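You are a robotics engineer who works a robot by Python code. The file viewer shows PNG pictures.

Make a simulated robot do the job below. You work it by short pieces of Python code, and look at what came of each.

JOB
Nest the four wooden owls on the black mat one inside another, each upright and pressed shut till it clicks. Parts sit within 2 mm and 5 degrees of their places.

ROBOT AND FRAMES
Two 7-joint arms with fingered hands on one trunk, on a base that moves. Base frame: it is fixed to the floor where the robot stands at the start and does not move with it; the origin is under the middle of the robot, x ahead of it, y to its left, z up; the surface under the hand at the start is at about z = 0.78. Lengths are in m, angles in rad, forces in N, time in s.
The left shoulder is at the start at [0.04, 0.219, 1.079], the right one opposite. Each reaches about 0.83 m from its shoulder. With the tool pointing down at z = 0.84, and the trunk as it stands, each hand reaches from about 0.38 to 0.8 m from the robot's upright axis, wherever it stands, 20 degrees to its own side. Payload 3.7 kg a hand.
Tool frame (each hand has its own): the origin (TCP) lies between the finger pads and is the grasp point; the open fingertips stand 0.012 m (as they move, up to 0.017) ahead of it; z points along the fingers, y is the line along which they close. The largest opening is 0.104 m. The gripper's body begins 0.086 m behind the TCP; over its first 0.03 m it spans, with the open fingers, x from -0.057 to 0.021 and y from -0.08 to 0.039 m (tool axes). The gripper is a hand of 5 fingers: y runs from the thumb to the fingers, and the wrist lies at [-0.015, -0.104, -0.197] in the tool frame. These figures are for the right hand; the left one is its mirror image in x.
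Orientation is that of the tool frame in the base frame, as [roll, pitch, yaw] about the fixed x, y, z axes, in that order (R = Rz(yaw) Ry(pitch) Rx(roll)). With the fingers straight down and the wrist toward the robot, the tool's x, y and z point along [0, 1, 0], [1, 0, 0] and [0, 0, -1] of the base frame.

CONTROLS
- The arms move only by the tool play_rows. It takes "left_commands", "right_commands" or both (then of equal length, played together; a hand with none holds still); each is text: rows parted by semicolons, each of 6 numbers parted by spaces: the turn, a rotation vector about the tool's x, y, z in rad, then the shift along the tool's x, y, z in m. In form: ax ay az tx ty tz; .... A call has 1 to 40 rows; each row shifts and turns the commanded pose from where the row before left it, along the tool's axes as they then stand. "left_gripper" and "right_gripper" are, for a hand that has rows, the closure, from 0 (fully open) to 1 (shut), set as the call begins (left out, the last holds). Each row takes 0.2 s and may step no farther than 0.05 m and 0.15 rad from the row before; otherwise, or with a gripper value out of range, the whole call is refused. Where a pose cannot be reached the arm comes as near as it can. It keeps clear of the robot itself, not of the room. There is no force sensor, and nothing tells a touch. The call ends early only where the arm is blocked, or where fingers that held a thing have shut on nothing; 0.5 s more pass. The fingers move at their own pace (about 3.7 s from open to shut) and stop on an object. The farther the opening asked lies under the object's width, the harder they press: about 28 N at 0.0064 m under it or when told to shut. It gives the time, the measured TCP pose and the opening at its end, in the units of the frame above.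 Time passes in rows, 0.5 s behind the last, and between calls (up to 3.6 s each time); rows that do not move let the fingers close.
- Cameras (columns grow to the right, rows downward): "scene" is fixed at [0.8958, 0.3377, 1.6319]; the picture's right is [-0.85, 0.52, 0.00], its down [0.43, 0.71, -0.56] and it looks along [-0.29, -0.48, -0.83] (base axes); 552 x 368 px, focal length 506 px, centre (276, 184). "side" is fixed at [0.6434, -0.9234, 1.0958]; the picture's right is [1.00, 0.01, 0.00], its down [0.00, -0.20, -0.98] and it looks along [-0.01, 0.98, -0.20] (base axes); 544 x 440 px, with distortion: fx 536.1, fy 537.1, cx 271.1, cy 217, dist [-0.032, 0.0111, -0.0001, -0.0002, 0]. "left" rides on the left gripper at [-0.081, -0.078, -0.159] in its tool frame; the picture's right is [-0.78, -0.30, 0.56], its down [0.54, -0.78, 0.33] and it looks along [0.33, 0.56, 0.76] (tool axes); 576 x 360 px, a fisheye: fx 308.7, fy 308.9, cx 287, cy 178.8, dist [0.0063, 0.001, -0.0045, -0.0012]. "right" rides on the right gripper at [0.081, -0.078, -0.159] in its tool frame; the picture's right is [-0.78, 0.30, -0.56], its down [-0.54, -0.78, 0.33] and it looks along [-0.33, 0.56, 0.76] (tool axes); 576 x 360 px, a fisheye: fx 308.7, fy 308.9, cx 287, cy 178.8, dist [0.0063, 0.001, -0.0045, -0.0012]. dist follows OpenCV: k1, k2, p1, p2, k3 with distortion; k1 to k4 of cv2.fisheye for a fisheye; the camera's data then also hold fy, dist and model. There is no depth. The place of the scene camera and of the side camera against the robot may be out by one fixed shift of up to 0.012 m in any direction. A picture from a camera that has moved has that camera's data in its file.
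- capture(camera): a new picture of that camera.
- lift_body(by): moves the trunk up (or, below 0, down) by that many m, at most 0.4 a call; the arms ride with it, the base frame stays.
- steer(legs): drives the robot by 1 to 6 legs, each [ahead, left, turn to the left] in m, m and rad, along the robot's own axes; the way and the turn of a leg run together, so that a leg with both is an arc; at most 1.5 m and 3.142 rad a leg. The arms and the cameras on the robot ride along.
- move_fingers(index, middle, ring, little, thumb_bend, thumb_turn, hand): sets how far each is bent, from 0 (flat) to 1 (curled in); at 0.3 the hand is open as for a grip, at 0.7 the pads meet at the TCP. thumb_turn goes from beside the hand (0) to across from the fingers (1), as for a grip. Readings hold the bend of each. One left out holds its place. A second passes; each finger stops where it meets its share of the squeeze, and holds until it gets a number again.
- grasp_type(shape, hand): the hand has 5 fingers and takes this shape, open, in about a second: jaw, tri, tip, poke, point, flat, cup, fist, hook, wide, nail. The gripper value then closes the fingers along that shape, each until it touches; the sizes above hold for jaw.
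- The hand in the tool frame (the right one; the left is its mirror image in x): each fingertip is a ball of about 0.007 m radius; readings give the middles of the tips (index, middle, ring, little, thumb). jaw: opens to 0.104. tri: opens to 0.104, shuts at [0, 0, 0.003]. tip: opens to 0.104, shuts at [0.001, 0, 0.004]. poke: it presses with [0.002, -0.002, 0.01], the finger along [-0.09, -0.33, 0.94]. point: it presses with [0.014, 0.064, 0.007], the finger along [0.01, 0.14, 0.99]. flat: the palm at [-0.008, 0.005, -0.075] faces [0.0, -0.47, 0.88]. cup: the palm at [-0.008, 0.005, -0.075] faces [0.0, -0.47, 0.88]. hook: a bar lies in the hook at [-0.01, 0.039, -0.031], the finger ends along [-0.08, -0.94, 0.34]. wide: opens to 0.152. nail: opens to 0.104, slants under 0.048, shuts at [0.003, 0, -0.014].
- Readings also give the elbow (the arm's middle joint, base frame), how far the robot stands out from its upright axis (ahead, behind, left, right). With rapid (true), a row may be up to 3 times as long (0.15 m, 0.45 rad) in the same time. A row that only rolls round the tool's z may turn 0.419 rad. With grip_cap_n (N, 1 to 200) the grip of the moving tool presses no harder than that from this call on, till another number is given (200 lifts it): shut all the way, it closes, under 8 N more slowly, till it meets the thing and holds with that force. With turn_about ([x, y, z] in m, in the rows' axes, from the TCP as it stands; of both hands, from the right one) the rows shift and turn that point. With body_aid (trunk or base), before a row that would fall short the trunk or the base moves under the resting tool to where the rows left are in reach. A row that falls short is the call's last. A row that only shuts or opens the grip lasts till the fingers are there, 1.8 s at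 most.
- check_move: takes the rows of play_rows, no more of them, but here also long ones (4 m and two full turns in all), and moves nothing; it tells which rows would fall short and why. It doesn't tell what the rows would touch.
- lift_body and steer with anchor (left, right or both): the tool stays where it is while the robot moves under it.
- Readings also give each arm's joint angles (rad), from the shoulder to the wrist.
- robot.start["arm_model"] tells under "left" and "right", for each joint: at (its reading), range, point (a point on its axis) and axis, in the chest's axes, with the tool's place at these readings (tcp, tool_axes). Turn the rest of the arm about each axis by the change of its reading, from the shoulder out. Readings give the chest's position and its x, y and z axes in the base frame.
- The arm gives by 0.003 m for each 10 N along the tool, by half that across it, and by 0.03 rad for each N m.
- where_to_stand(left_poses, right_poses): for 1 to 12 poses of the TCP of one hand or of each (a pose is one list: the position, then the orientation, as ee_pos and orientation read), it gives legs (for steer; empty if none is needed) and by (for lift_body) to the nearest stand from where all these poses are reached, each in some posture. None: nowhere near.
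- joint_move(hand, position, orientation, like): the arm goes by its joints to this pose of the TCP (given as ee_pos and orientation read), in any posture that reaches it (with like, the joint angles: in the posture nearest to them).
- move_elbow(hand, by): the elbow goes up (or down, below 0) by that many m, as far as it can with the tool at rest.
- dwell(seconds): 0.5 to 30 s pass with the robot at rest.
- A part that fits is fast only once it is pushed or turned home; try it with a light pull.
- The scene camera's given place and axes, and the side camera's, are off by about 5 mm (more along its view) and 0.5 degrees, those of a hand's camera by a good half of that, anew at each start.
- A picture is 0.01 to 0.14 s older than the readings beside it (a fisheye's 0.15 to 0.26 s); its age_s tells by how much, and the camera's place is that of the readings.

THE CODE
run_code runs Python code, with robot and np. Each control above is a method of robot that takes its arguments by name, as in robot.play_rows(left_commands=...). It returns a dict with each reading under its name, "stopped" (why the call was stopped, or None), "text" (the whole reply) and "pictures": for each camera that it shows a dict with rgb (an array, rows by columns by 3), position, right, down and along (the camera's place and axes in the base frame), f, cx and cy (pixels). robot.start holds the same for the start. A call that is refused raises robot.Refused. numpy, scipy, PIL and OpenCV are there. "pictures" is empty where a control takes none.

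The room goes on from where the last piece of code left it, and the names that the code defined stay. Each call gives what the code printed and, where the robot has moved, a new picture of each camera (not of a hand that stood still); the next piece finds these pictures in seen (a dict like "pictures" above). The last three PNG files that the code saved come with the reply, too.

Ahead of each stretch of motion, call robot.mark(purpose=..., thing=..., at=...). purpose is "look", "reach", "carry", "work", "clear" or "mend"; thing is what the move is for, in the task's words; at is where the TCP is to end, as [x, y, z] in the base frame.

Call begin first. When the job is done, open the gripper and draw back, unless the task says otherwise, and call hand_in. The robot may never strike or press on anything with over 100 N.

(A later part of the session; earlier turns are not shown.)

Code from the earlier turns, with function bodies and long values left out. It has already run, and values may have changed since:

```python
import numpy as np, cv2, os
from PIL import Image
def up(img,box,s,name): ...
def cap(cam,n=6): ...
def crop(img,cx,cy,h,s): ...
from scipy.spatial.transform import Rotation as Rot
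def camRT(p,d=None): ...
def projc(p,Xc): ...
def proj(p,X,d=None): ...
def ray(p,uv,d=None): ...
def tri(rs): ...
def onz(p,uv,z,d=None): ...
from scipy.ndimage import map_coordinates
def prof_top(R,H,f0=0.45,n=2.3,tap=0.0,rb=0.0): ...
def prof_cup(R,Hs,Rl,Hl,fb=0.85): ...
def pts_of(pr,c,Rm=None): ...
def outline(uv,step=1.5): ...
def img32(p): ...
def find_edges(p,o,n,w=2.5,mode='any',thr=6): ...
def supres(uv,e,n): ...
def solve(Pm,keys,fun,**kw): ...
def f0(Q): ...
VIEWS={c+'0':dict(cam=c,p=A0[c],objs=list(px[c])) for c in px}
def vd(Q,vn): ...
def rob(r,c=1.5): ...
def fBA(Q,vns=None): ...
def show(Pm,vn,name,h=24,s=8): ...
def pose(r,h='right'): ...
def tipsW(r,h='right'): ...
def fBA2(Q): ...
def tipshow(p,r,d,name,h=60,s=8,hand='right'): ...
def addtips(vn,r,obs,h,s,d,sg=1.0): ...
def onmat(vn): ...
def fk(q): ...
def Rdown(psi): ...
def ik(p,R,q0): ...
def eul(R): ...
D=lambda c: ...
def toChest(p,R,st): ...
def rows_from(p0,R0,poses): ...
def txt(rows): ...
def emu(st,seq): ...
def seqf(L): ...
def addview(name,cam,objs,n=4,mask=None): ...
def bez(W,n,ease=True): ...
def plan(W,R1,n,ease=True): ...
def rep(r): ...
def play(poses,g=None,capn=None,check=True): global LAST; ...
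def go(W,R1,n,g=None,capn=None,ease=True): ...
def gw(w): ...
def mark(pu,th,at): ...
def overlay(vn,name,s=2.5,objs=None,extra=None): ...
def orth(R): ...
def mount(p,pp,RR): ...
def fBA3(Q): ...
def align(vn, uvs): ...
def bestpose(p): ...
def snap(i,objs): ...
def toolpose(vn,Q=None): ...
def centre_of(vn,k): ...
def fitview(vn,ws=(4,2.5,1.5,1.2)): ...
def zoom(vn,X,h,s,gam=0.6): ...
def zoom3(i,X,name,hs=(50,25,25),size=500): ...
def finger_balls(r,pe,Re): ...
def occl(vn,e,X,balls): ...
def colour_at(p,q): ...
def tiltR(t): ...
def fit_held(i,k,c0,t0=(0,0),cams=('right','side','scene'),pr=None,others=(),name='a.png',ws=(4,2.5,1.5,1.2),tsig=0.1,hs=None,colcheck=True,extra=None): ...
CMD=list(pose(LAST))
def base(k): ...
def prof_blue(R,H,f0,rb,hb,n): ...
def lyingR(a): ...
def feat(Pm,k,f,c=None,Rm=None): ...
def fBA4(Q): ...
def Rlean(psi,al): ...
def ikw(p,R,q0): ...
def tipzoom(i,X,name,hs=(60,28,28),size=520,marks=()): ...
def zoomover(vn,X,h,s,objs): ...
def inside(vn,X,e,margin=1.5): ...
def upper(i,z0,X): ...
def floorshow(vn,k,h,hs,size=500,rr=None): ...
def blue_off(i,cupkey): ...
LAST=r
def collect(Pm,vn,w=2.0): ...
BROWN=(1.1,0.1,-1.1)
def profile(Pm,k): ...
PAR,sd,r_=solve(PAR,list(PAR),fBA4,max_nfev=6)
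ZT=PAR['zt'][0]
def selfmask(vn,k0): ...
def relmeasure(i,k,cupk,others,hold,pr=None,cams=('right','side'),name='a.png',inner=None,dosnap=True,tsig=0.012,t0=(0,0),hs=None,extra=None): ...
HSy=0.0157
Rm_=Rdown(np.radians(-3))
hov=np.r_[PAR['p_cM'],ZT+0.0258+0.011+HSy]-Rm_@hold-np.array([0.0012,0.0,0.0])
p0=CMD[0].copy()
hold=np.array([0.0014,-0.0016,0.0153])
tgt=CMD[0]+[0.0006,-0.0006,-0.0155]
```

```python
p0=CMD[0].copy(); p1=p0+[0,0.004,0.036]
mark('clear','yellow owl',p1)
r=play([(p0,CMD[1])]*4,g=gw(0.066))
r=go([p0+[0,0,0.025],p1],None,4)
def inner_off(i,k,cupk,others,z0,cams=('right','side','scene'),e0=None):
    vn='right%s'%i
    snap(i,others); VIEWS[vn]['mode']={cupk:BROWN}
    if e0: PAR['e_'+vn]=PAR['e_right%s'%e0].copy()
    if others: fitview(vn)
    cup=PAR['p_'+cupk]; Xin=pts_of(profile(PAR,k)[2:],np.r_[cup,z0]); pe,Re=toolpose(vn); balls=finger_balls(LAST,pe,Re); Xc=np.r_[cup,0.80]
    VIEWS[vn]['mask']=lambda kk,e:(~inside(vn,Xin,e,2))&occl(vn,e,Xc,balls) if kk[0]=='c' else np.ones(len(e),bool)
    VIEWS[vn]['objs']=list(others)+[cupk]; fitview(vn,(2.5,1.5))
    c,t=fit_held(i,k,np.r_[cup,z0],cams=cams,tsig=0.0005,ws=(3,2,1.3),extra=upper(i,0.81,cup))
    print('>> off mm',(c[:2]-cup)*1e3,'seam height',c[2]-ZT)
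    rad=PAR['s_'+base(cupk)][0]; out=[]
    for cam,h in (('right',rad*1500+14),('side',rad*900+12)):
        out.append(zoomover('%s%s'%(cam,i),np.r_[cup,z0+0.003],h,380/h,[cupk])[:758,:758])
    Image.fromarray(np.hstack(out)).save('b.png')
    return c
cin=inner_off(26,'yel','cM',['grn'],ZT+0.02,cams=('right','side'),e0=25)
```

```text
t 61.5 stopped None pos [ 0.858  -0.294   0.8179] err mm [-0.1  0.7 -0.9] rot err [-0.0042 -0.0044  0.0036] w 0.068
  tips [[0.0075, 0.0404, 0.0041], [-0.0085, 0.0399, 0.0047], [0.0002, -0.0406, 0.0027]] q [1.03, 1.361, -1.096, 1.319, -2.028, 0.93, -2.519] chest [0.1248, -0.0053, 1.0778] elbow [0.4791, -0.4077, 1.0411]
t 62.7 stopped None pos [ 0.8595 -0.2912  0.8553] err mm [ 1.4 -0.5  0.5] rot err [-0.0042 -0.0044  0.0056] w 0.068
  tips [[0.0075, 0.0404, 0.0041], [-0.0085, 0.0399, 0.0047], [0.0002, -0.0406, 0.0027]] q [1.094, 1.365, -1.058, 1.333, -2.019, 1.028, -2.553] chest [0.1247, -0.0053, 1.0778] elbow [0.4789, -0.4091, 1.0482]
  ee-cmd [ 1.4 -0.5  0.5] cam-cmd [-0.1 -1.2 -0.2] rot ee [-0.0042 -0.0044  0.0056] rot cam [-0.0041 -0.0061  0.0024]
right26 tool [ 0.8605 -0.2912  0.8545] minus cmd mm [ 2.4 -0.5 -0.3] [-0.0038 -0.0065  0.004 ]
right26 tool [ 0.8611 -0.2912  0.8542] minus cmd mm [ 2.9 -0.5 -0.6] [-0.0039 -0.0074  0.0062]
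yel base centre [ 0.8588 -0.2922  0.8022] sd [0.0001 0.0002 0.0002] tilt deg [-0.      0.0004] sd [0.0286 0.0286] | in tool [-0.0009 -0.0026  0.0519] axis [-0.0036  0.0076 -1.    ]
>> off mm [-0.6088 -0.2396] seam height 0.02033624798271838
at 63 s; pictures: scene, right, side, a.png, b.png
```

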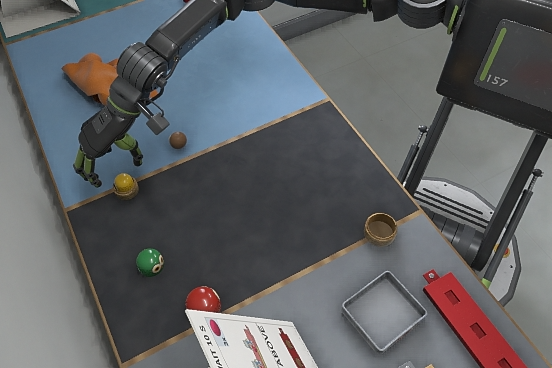

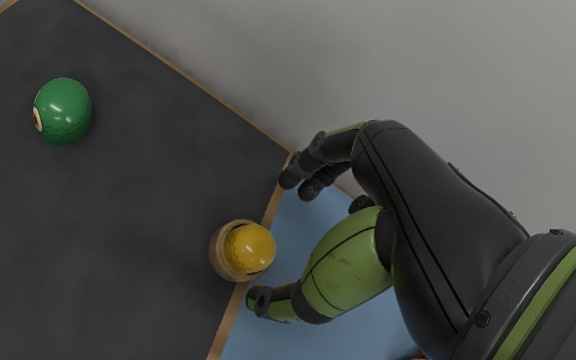

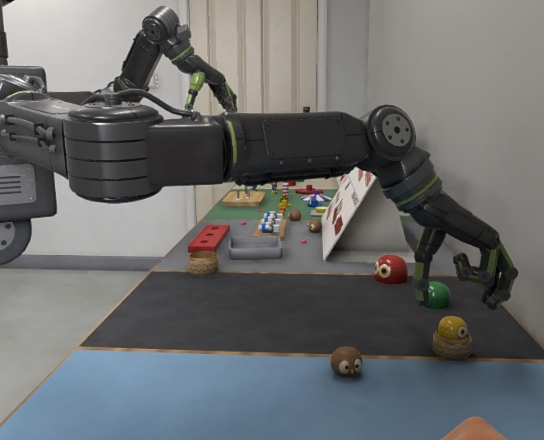

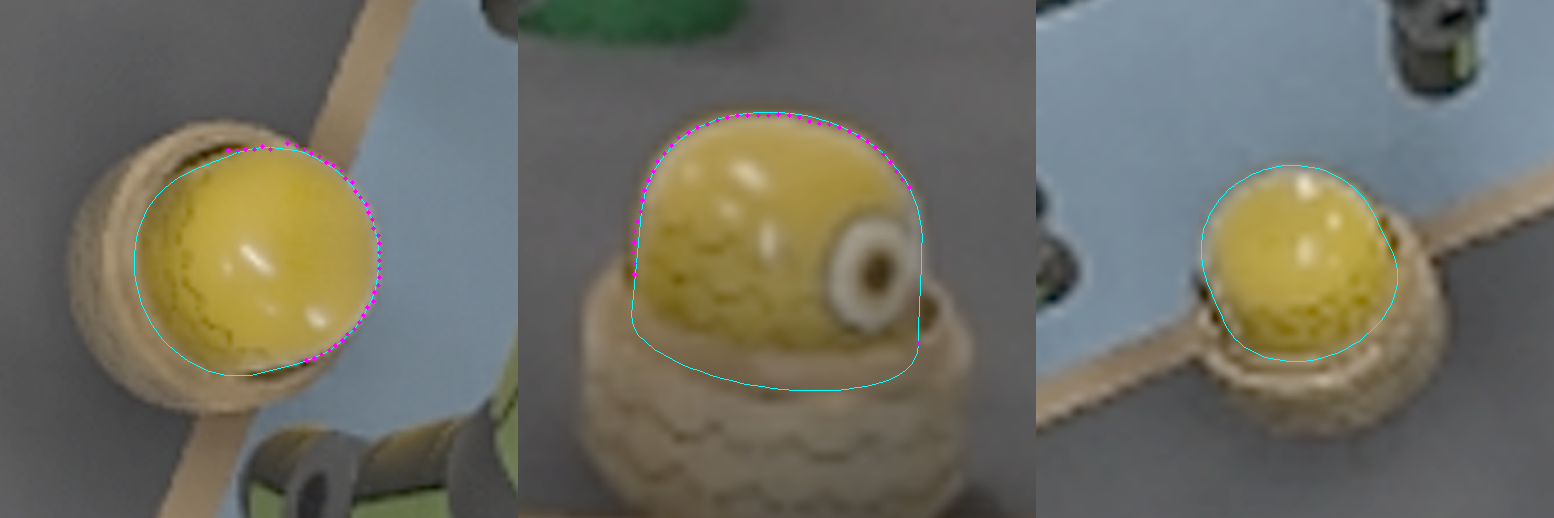

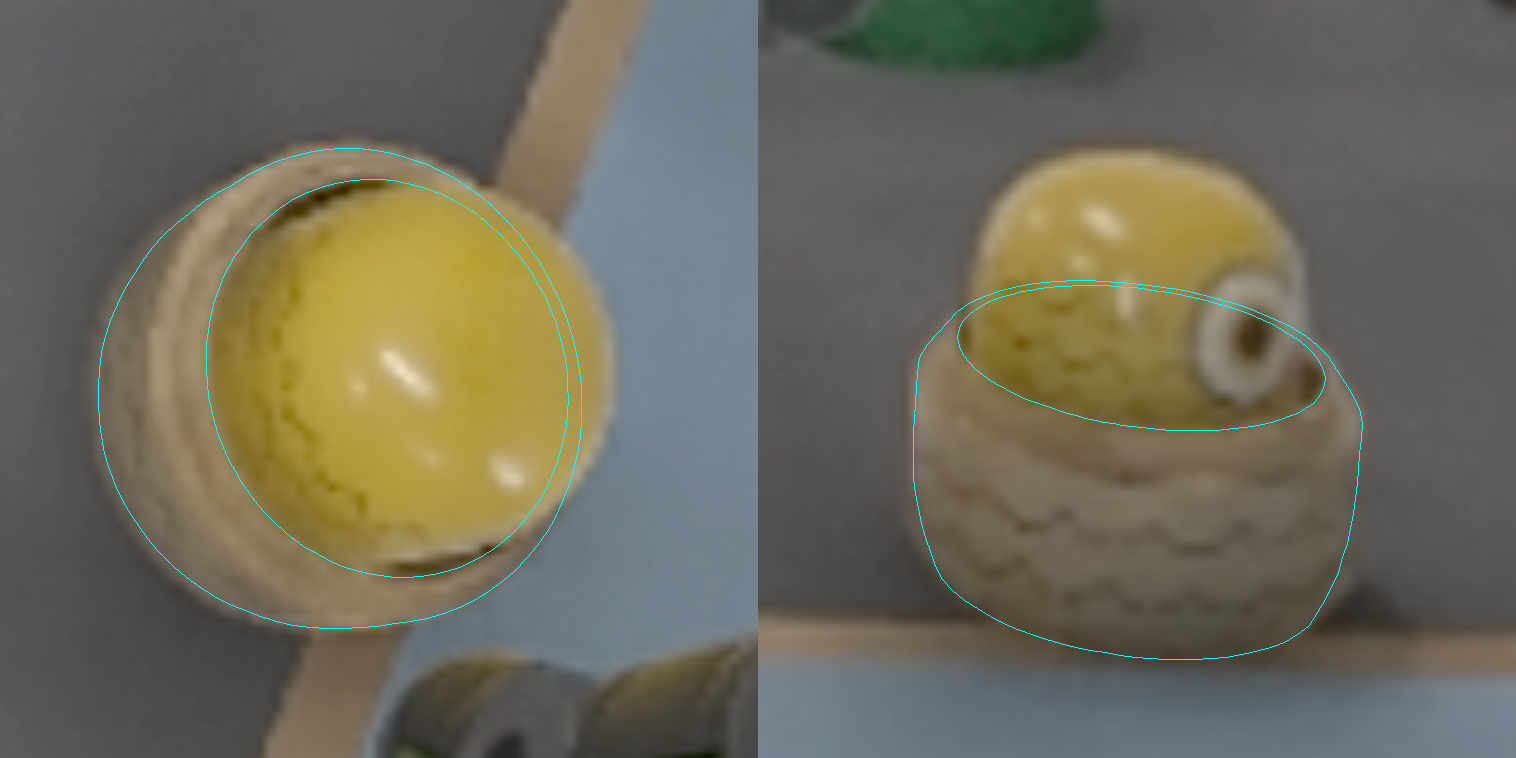

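```python
for vn in ['right17','right18','right19','right20','right21','right22','right24','right25','right3','right6','right7','right11','right12','right15','right16']:
    VIEWS[vn]['frozen']=True
def BA(n=5):
    global PAR
    act=[vn for vn in VIEWS if not VIEWS[vn].get('frozen') and VIEWS[vn].get('obs')]
    sav={vn:VIEWS[vn].get('obs',[]) for vn in VIEWS if vn not in act}
    for vn in sav: VIEWS[vn]['obs']=[]
    keys=[k for k in PAR if not k.startswith('e_') or k[2:] in act]
    PAR,sd,r_=solve(PAR,keys,fBA4,max_nfev=n)
    for vn in sav: VIEWS[vn]['obs']=sav[vn]
    return sd
Rg_=Rot.from_rotvec([0.003,0.003,0]).as_matrix()@Rdown(np.radians(8)); tg=np.r_[PAR['p_grn'],ZT+0.0175]
mark('reach','green upper half',tg)
hv=tg+[-0.0005,-0.0005,0.031]
r=go([np.r_[hv[:2]+[-0.003,-0.02],0.86],np.r_[hv[:2],0.85],hv],Rg_,9)
snap(27,['grn','red']); selfmask('right27','grn'); fitview('right27')
sd=BA(6)
for k in ['zt','s_grn','s_red','s_cS','s_cM','s_cL','p_grn','p_red','p_cM','p_cL','d_right','d_side','d_scene']: print(k,PAR[k],sd[k])
ZT=PAR['zt'][0]
pe,Re=toolpose('right27'); print(pe,(pe-CMD[0])*1e3,'tool z',Re[:,2],'top in tool',Re.T@(np.r_[PAR['p_grn'],ZT]-pe))
show(PAR,'right27','a.png',48,4)
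T=tipzoom(27,pe-[0,0,0.015],'b.png',hs=(85,40),size=760)
```

```text
t 64.9 stopped None pos [ 0.8828 -0.1188  0.8319] err mm [-1.7 -0.6  1.5] rot err [-0.0053 -0.0007 -0.0004] w 0.068
  tips [[0.0075, 0.0404, 0.0041], [-0.0085, 0.0399, 0.0047], [0.0002, -0.0406, 0.0027]] q [1.208, 1.007, -1.138, 1.239, -2.157, 1.079, -2.51] chest [0.1247, -0.0046, 1.0779] elbow [0.5409, -0.3195, 1.0235]
  ee-cmd [-1.7 -0.6  1.5] cam-cmd [-1.8 -0.9  1.7] rot ee [-0.0053 -0.0007 -0.0004] rot cam [-0.0064 -0.0028  0.0002]
right27 tool [ 0.8841 -0.118   0.8336] minus cmd mm [-0.4  0.3  3.2] [-0.0038 -0.0033 -0.0004]
zt [0.7814] [0.0005]
s_grn [0.0236 0.0349] [0.0001 0.0003]
s_red [0.029  0.0445] [0.0001 0.0003]
s_cS [0.0174 0.0153 0.0148 0.0195 0.0133] [0.0001 0.0003 0.0002 0.0002 0.0001]
s_cM [0.0236 0.0214 0.0207 0.0256 0.0193] [0.0001 0.0003 0.0001 0.0002 0.0001]
s_cL [0.0294 0.0274 0.0267 0.0317 0.0253] [0.0001 0.0004 0.0001 0.0003 0.0001]
p_grn [ 0.8849 -0.1176] [0.0005 0.0004]
p_red [0.8399 0.0054] [0.0005 0.0005]
p_cM [ 0.8589 -0.292 ] [0.0006 0.0005]
p_cL [0.4929 0.053 ] [0.0006 0.0007]
d_right [ 0.0059 -0.0068  0.0065  0.0027  0.003   0.0044] [0.0015 0.0013 0.0012 0.0004 0.0005 0.0005]
d_side [ 0.0006 -0.0079  0.0037  0.0018  0.0098 -0.002 ] [0.0012 0.0015 0.001  0.0014 0.0012 0.0014]
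d_scene [ 0.0003 -0.0019  0.0116  0.0043  0.0027  0.0026] [0.0025 0.0025 0.0014 0.0024 0.0023 0.0015]
[ 0.8837 -0.118   0.8335] [-0.8576  0.1977  3.0778] tool z [-0.     -0.0011 -1.    ] top in tool [0.0003 0.0013 0.0521]
at 65 s; pictures: scene, right, side, a.png, b.png
```

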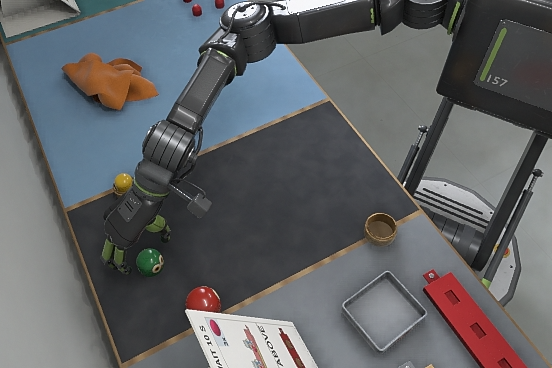

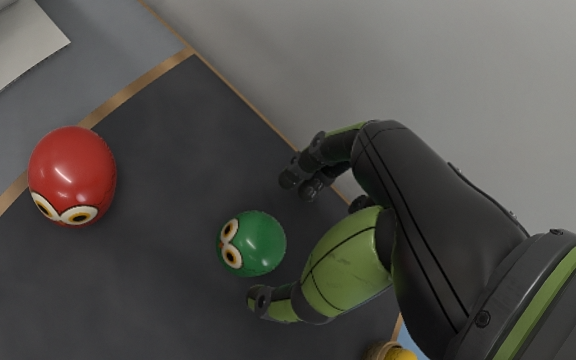

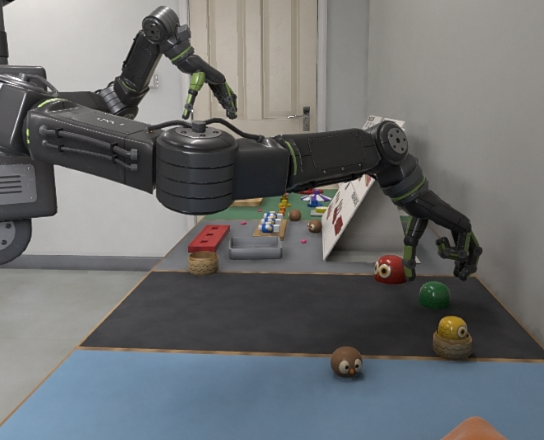

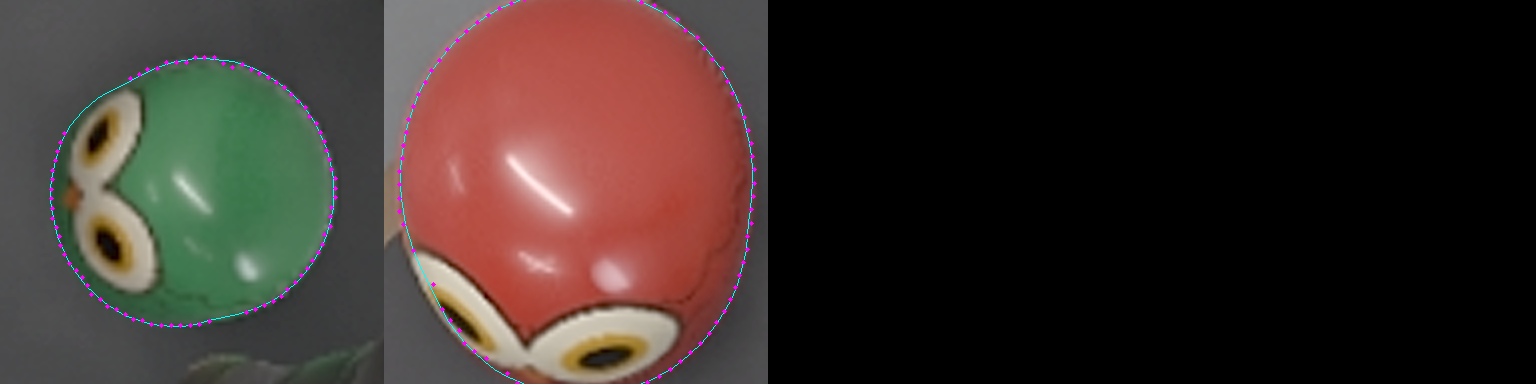

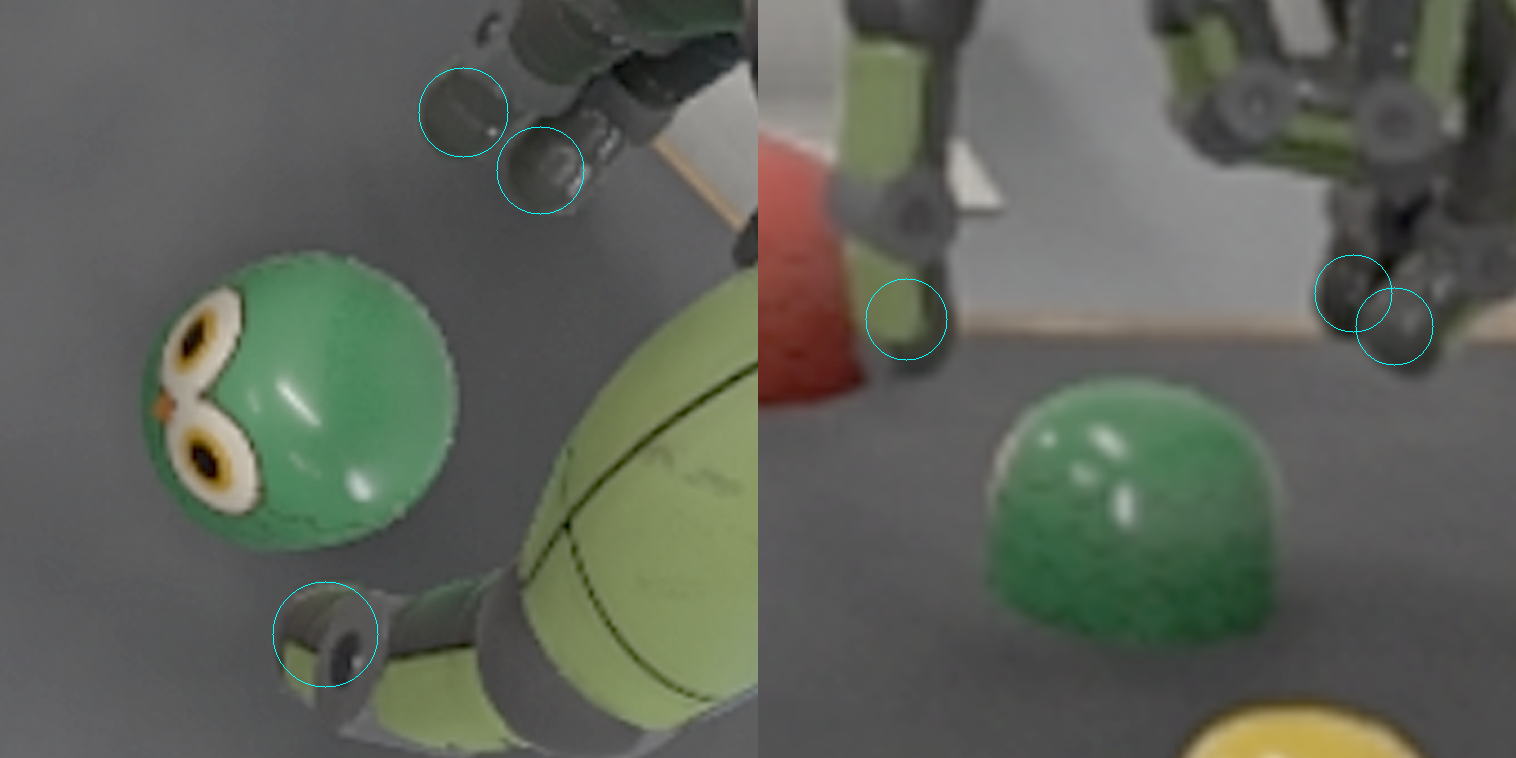

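```python
rel=Re.T@(np.r_[PAR['p_grn'],ZT]-pe)
tgt=CMD[0]+Re@(rel-[0.0004,-0.001,0.0180])
r=go([np.r_[tgt[:2],0.82],tgt],None,6)
snap(28,['grn','red']); selfmask('right28','grn'); fitview('right28')
pe,Re=toolpose('right28'); rel=Re.T@(np.r_[PAR['p_grn'],ZT]-pe); print('top in tool',rel)
if abs(rel[0]-0.0004)<0.0018 and abs(rel[1]+0.001)<0.003 and 0.016<rel[2]<0.0188:
    r=play([(CMD[0],CMD[1])],g=1.0,capn=10)
    snap(29,['red']); PAR['e_right29']=PAR['e_right28'].copy(); fitview('right29')
    cy,ty_=fit_held(29,'grn',np.r_[PAR['p_grn'],ZT],cams=('right','side'))
```

```text
t 66.5 stopped None pos [ 0.8887 -0.1177  0.7968] err mm [1.9 0.3 0.5] rot err [-0.0053 -0.0007 -0.0004] w 0.068
  tips [[0.0075, 0.0404, 0.0041], [-0.0085, 0.0399, 0.0047], [0.0002, -0.0406, 0.0027]] q [1.155, 0.979, -1.154, 1.185, -2.175, 1.0, -2.503] chest [0.1248, -0.0045, 1.0779] elbow [0.5416, -0.3096, 1.0107]
  ee-cmd [1.9 0.3 0.5] cam-cmd [ 1.2 -0.   1.8] rot ee [-0.0053 -0.0007 -0.0004] rot cam [-0.0054 -0.0019 -0.0006]
right28 tool [ 0.8881 -0.1158  0.7982] minus cmd mm [1.3 2.2 1.9] [-0.0036 -0.0018 -0.0006]
top in tool [-0.0013 -0.0034  0.0168]
t 68.6 stopped None pos [ 0.8887 -0.1178  0.797 ] err mm [1.9 0.2 0.7] rot err [-0.0053 -0.0007 -0.0004] w 0.0375
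  tips [[0.0089, 0.0255, 0.0038], [-0.008, 0.0238, 0.004], [0.0003, -0.0298, 0.0029]] q [1.155, 0.979, -1.154, 1.185, -2.175, 1.0, -2.503] chest [0.1247, -0.0045, 1.0779] elbow [0.5412, -0.3121, 1.007]
  ee-cmd [1.9 0.2 0.7] cam-cmd [ 1.2 -0.3  2. ] rot ee [-0.0053 -0.0007 -0.0004] rot cam [-0.0053 -0.002  -0.0009]
right29 tool [ 0.8881 -0.1163  0.7978] minus cmd mm [1.3 1.7 1.5] [-0.0035 -0.0009 -0.    ]
grn base centre [ 0.8867 -0.1157  0.7817] sd [0.0004 0.0003 0.0002] tilt deg [ 2.6561 -0.2645] sd [1.2548 1.6598] | in tool [ 0.0008 -0.0013  0.0161] axis [-0.0455 -0.0131 -0.9989]
at 69 s; pictures: scene, right, side, a.png
```

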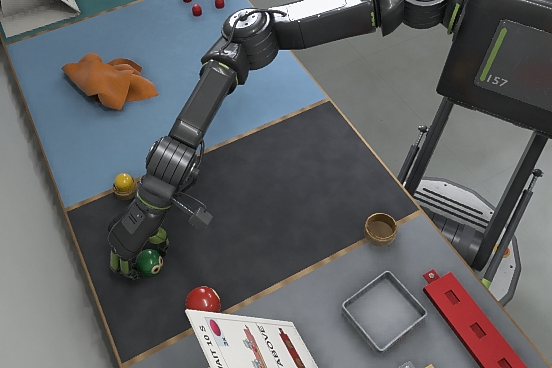

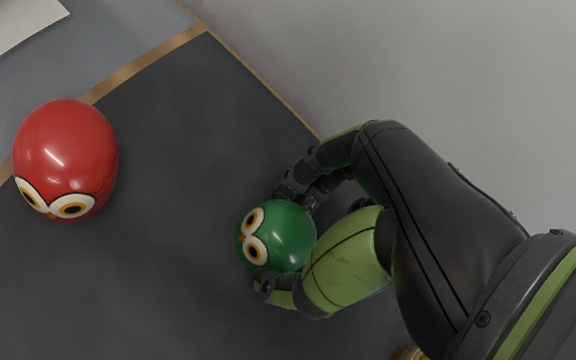

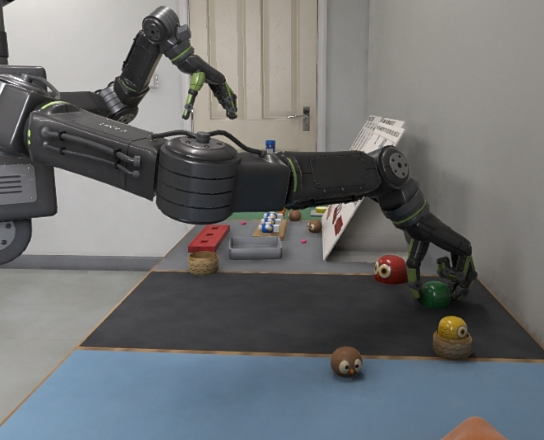

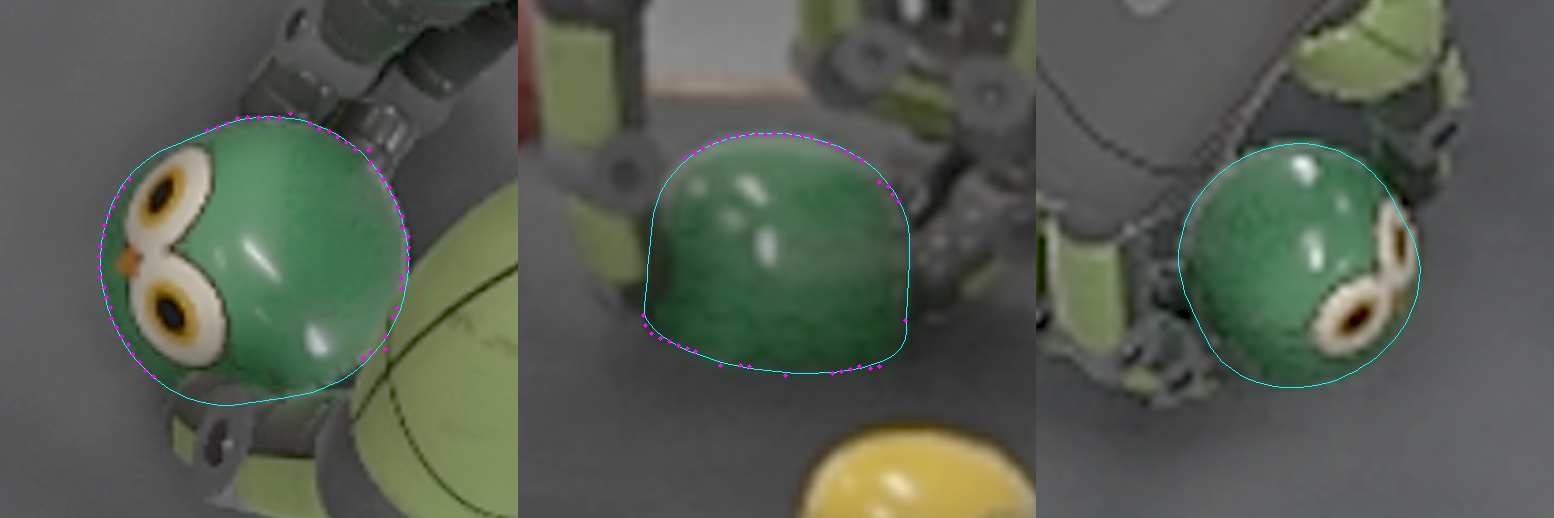

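```python
fit_held(28,'grn',np.r_[PAR['p_grn'],ZT],cams=('right','side'),name='c.png')
hold=np.array([0.0003,-0.0014,0.0163]); Rm_=Rot.from_rotvec([0.004,0.005,0]).as_matrix()@Rdown(np.radians(-3))
hov=np.r_[PAR['p_cM'],ZT+0.055]-Rdown(np.radians(-3))@hold-np.array([0.002,0.0008,0.0005])
mark('carry','green upper half onto the middle lower half',hov-[0,0,0.033])
p0=CMD[0].copy()
r=go([p0+[0,0,0.05],np.r_[p0[:2]*0.6+hov[:2]*0.4,0.868],np.r_[hov[:2],0.872],hov],Rm_,14)
snap(30,[]); VIEWS['right30']['mode']={'cM':BROWN}; PAR['e_right30']=PAR['e_right26'].copy()
cy,ty_=relmeasure(30,'grn','cM',[],hold,dosnap=False)
```

```text
grn base centre [ 0.8848 -0.1171  0.7816] sd [0.0002 0.0003 0.0002] tilt deg [ 1.7145 -0.5321] sd [1.0406 1.1108] | in tool [-0.0008 -0.0035  0.0166] axis [-0.0288 -0.0146 -0.9995]
t 71.8 stopped None pos [ 0.8586 -0.2927  0.8536] err mm [0.3 0.5 1.4] rot err [0.0023 0.0003 0.0036] w 0.0371
  tips [[0.0089, 0.0255, 0.0038], [-0.0085, 0.0233, 0.004], [0.0003, -0.0298, 0.0029]] q [1.122, 1.37, -1.096, 1.326, -1.993, 1.023, -2.56] chest [0.1233, -0.0046, 1.0786] elbow [0.4777, -0.4097, 1.0551]
  ee-cmd [0.3 0.5 1.4] cam-cmd [-1.1  0.6  1.5] rot ee [0.0023 0.0003 0.0036] rot cam [0.0002 0.0006 0.0027]
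right30 tool [ 0.8601 -0.2923  0.8544] minus cmd mm [1.8 0.9 2.2] [ 0.0018 -0.002   0.0043]
grn base centre [ 0.8588 -0.2915  0.8377] sd [0.0002 0.0002 0.0002] tilt deg [ 0.8276 -0.4291] sd [0.5646 0.605 ] | in tool [ 0.0007 -0.0013  0.0167] axis [-0.0091 -0.0101 -0.9999]
>> off mm [-0.16  0.56] by hold [-0.26  0.15] bottom over lip 30.69 over shoulder 34.94
at 72 s; pictures: scene, right, side, c.png, a.png, b.png
```

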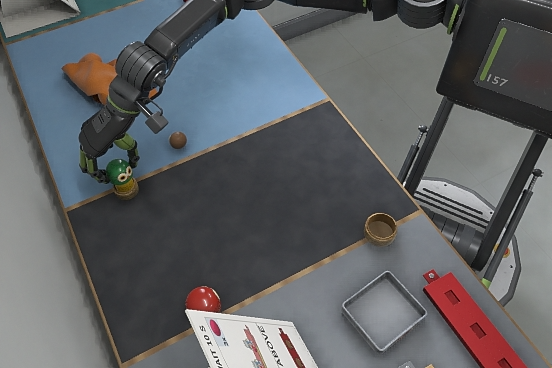

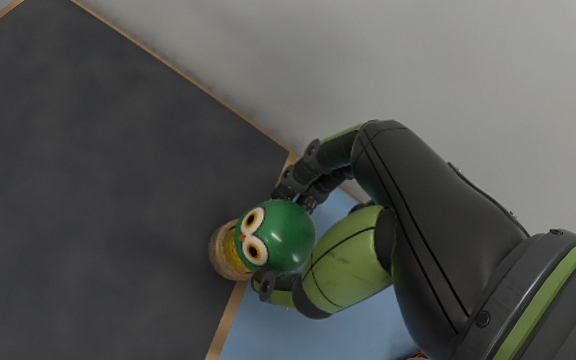

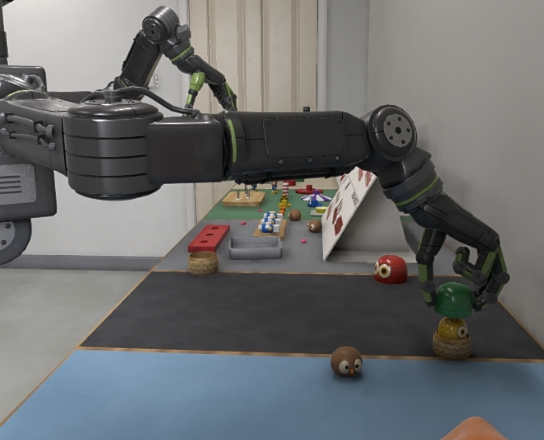

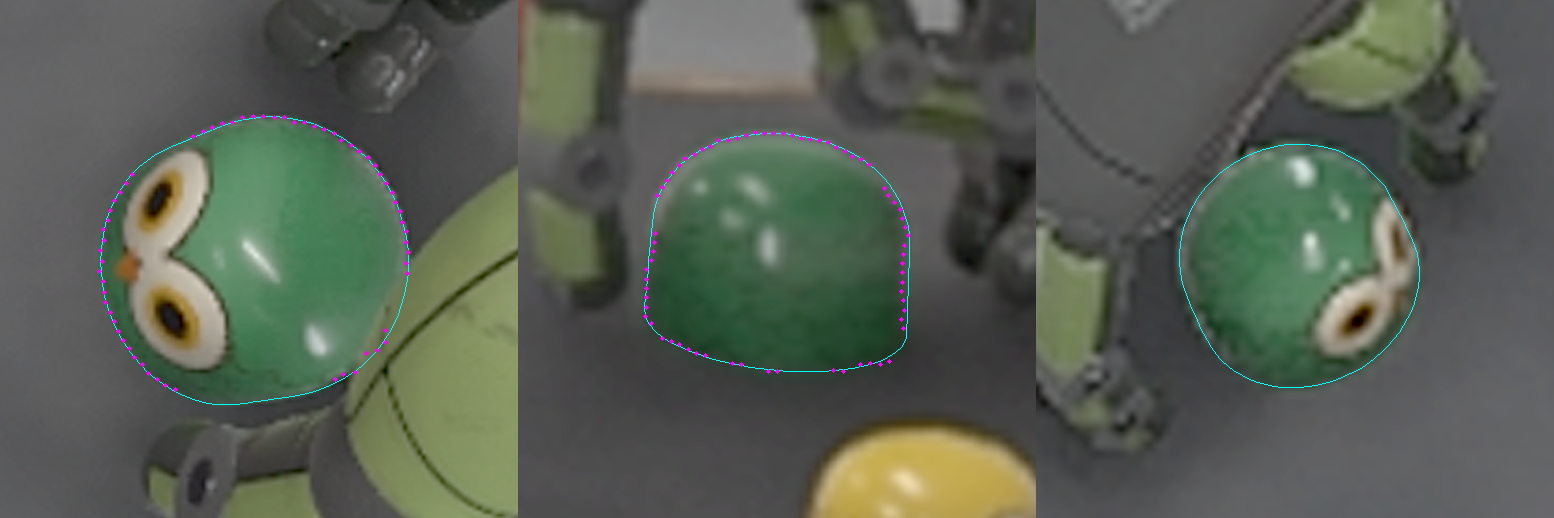

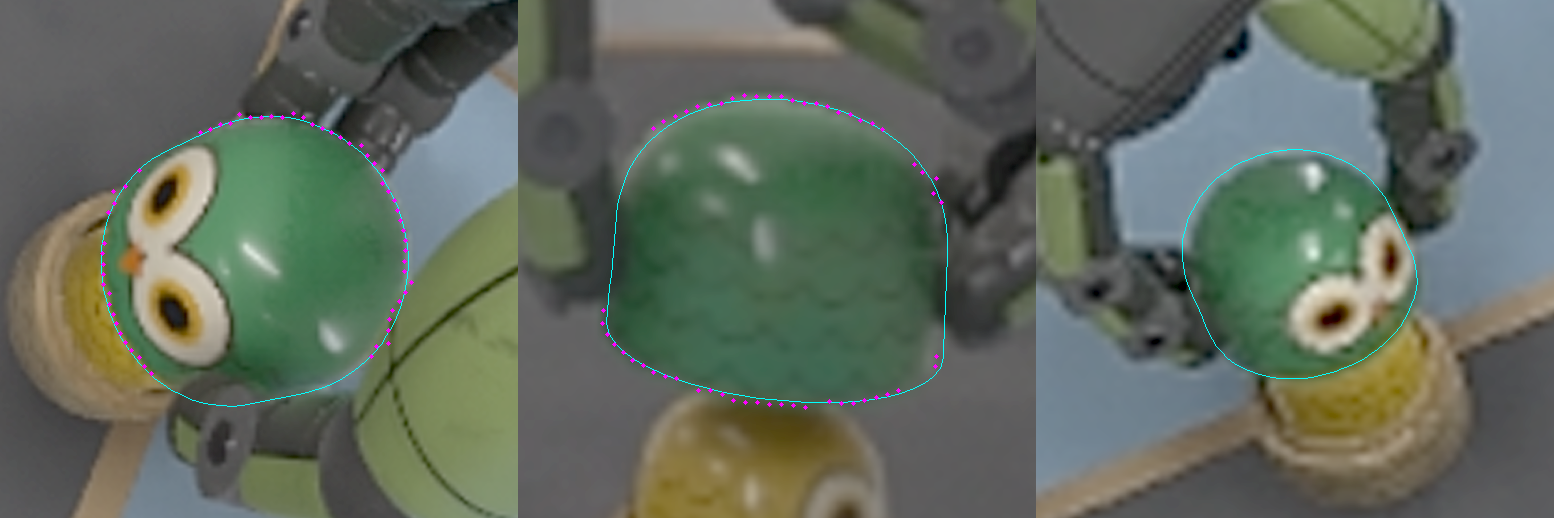

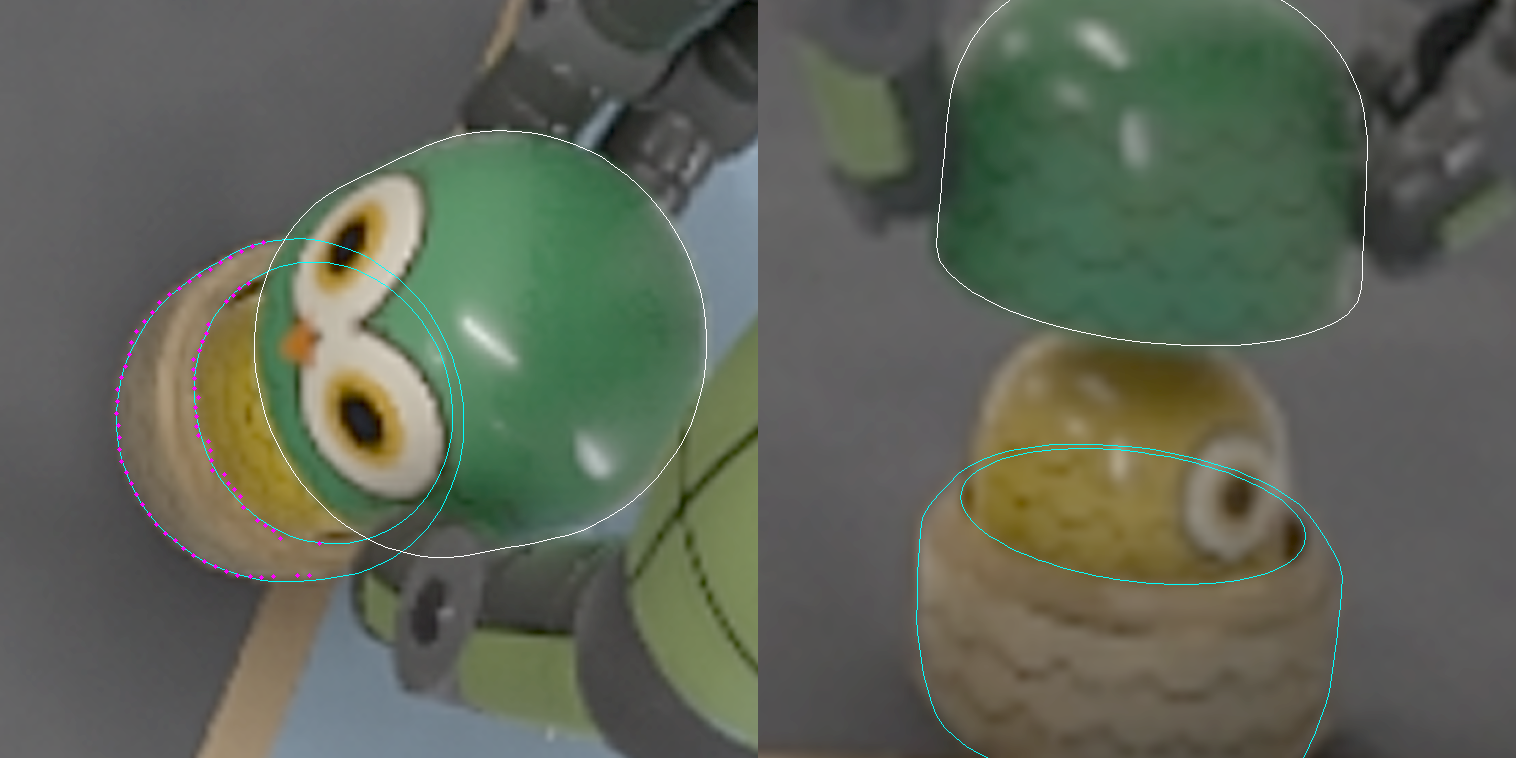

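```python
hold=np.array([0.0005,-0.0014,0.0166])
tgt=CMD[0]+[0.0002,-0.0007,-0.0282]
r=go([tgt],None,7)
snap(31,[]); VIEWS['right31']['mode']={'cM':BROWN}; PAR['e_right31']=PAR['e_right30'].copy()
cy,ty_=relmeasure(31,'grn','cM',[],hold,dosnap=False,tsig=0.006)
```

```text
t 73.5 stopped None pos [ 0.8587 -0.2909  0.8239] err mm [ 0.2  3.  -0.1] rot err [-0.0018 -0.0005  0.0046] w 0.0371
  tips [[0.0089, 0.0255, 0.0038], [-0.0085, 0.0233, 0.004], [0.0003, -0.0298, 0.0029]] q [1.065, 1.36, -1.121, 1.312, -2.005, 0.944, -2.532] chest [0.1234, -0.0045, 1.0786] elbow [0.4777, -0.4073, 1.0472]
  ee-cmd [ 0.2  3.  -0.1] cam-cmd [-1.1  1.2  1.1] rot ee [-0.0018 -0.0005  0.0046] rot cam [ 0.0007 -0.0006  0.0026]
right31 tool [ 0.8603 -0.2936  0.8255] minus cmd mm [1.7 0.3 1.5] [-0.0032 -0.0029  0.004 ]
grn base centre [ 0.8589 -0.293   0.8086] sd [0.0002 0.0002 0.0002] tilt deg [ 0.162  -0.0921] sd [0.3227 0.332 ] | in tool [ 0.0004 -0.0013  0.0168] axis [-0.0022 -0.0036 -1.    ]
>> off mm [-0.03 -1.01] by hold [-0.08 -0.96] bottom over lip 1.63 over shoulder 5.88
at 74 s; pictures: scene, right, side, a.png, b.png
```

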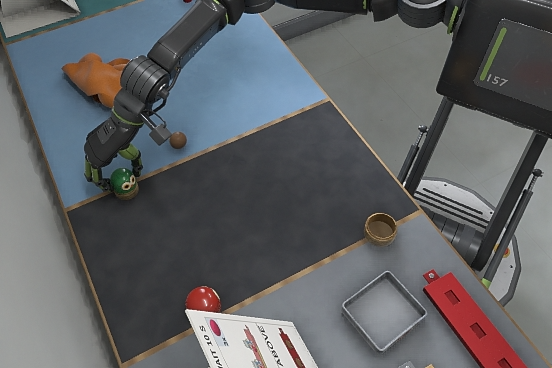

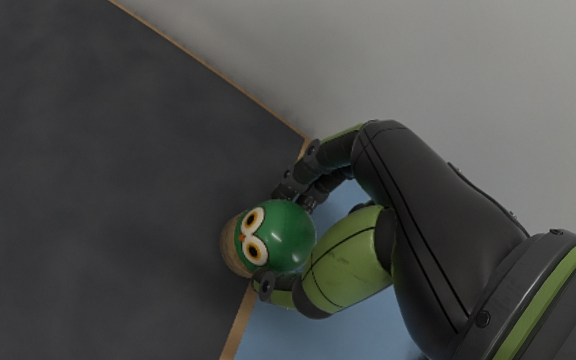

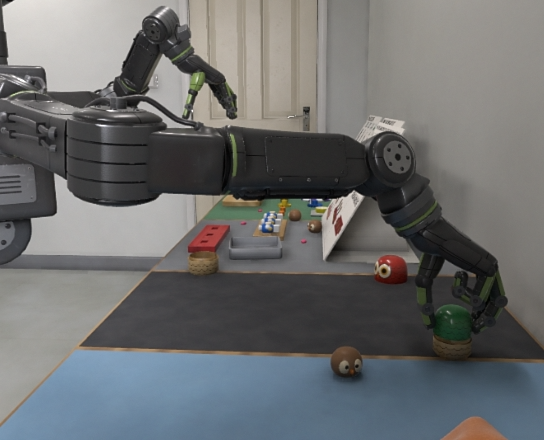

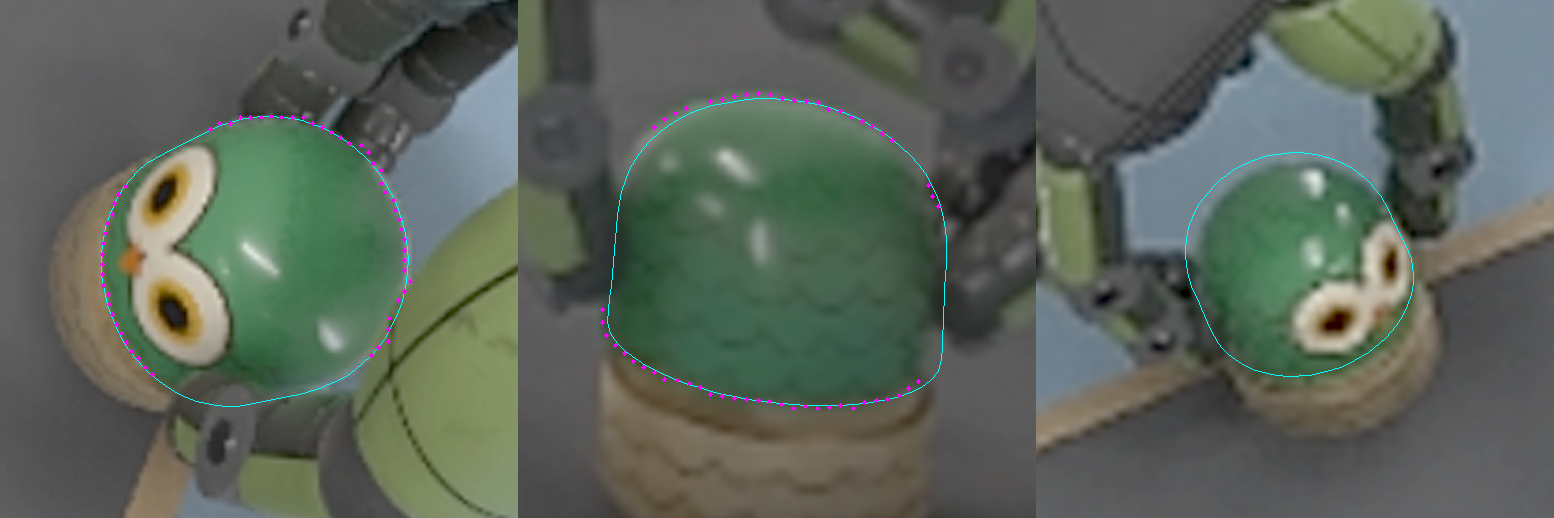

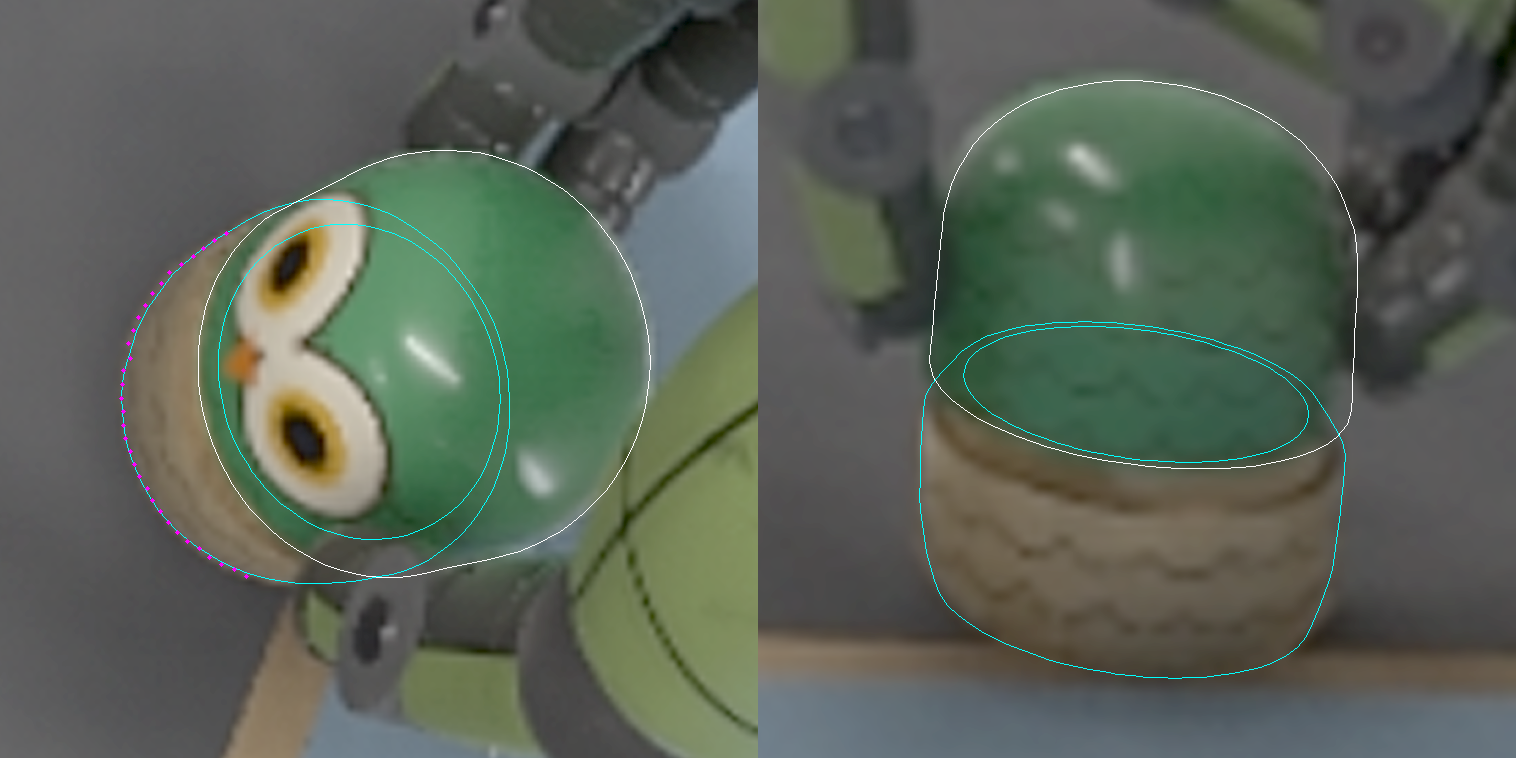

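```python
def track(i,j,k,c0,d0,zs=(0.008,0.03),cams=('side','scene'),rr=0.8):
    # 3D shift of a part between two snaps by matching its surface texture
    pr=profile(PAR,k); z=np.linspace(*zs,24); rad=np.interp(z,pr[:,1],pr[:,0]); a=np.linspace(0,2*np.pi,160,endpoint=False)
    X=np.concatenate([np.c_[r_*np.cos(a),r_*np.sin(a),np.full(len(a),zz)] for r_,zz in zip(rad,z)]); sel={}
    for c in cams:
        R,t=camRT(VIEWS['%s%s'%(c,i)]['p'],D(c)); v=(t-c0)[:2]; v/=np.linalg.norm(v)
        sel[c]=X[(X[:,:2]@v)/np.linalg.norm(X[:,:2],axis=1)>rr]+c0
    def samp(vn,Y):
        p=VIEWS[vn]['p']; q=proj(p,Y,vd(PAR,vn)); g=cv2.GaussianBlur(img32(p).mean(2),(0,0),0.6); g=g-cv2.GaussianBlur(g,(0,0),2.5)
        return map_coordinates(g,[q[:,1],q[:,0]],order=3)
    ref={c:samp('%s%s'%(c,i),sel[c]) for c in cams}
    def f(Q): return np.concatenate([(samp('%s%s'%(c,j),sel[c]+Q['d'])-ref[c])/ref[c].std() for c in cams])
    Q,sd,r_=solve({'d':np.array(d0,float)},['d'],f,loss='soft_l1',f_scale=0.3); return Q['d'],np.std(r_.fun)
c30=np.array([0.8588,-0.2915,0.8377])
d,e=track(30,31,'grn',c30,[0,-0.0005,-0.029],zs=(0.0,0.022),rr=0.6); print(d,e,'off',(c30[:2]+d[:2]-PAR['p_cM'])*1e3)
d,e=track(30,31,'grn',c30,[0,0.0005,-0.029],zs=(0.002,0.018),rr=0.7); print(d,e,'off',(c30[:2]+d[:2]-PAR['p_cM'])*1e3)
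Image.fromarray(np.hstack([zoomover('scene30',np.r_[PAR['p_cM'],0.82],24,15,['cM']),zoomover('scene31',np.r_[PAR['p_cM'],0.82],24,15,['cM'])])).save('c.png')
```

```text
[ 0.0001 -0.0002 -0.0294] 0.40701354 off [0.0054 0.339 ]
[ 0.0001 -0.0002 -0.0295] 0.47915897 off [-0.0145  0.3478]
at 74 s; pictures: c.png
```

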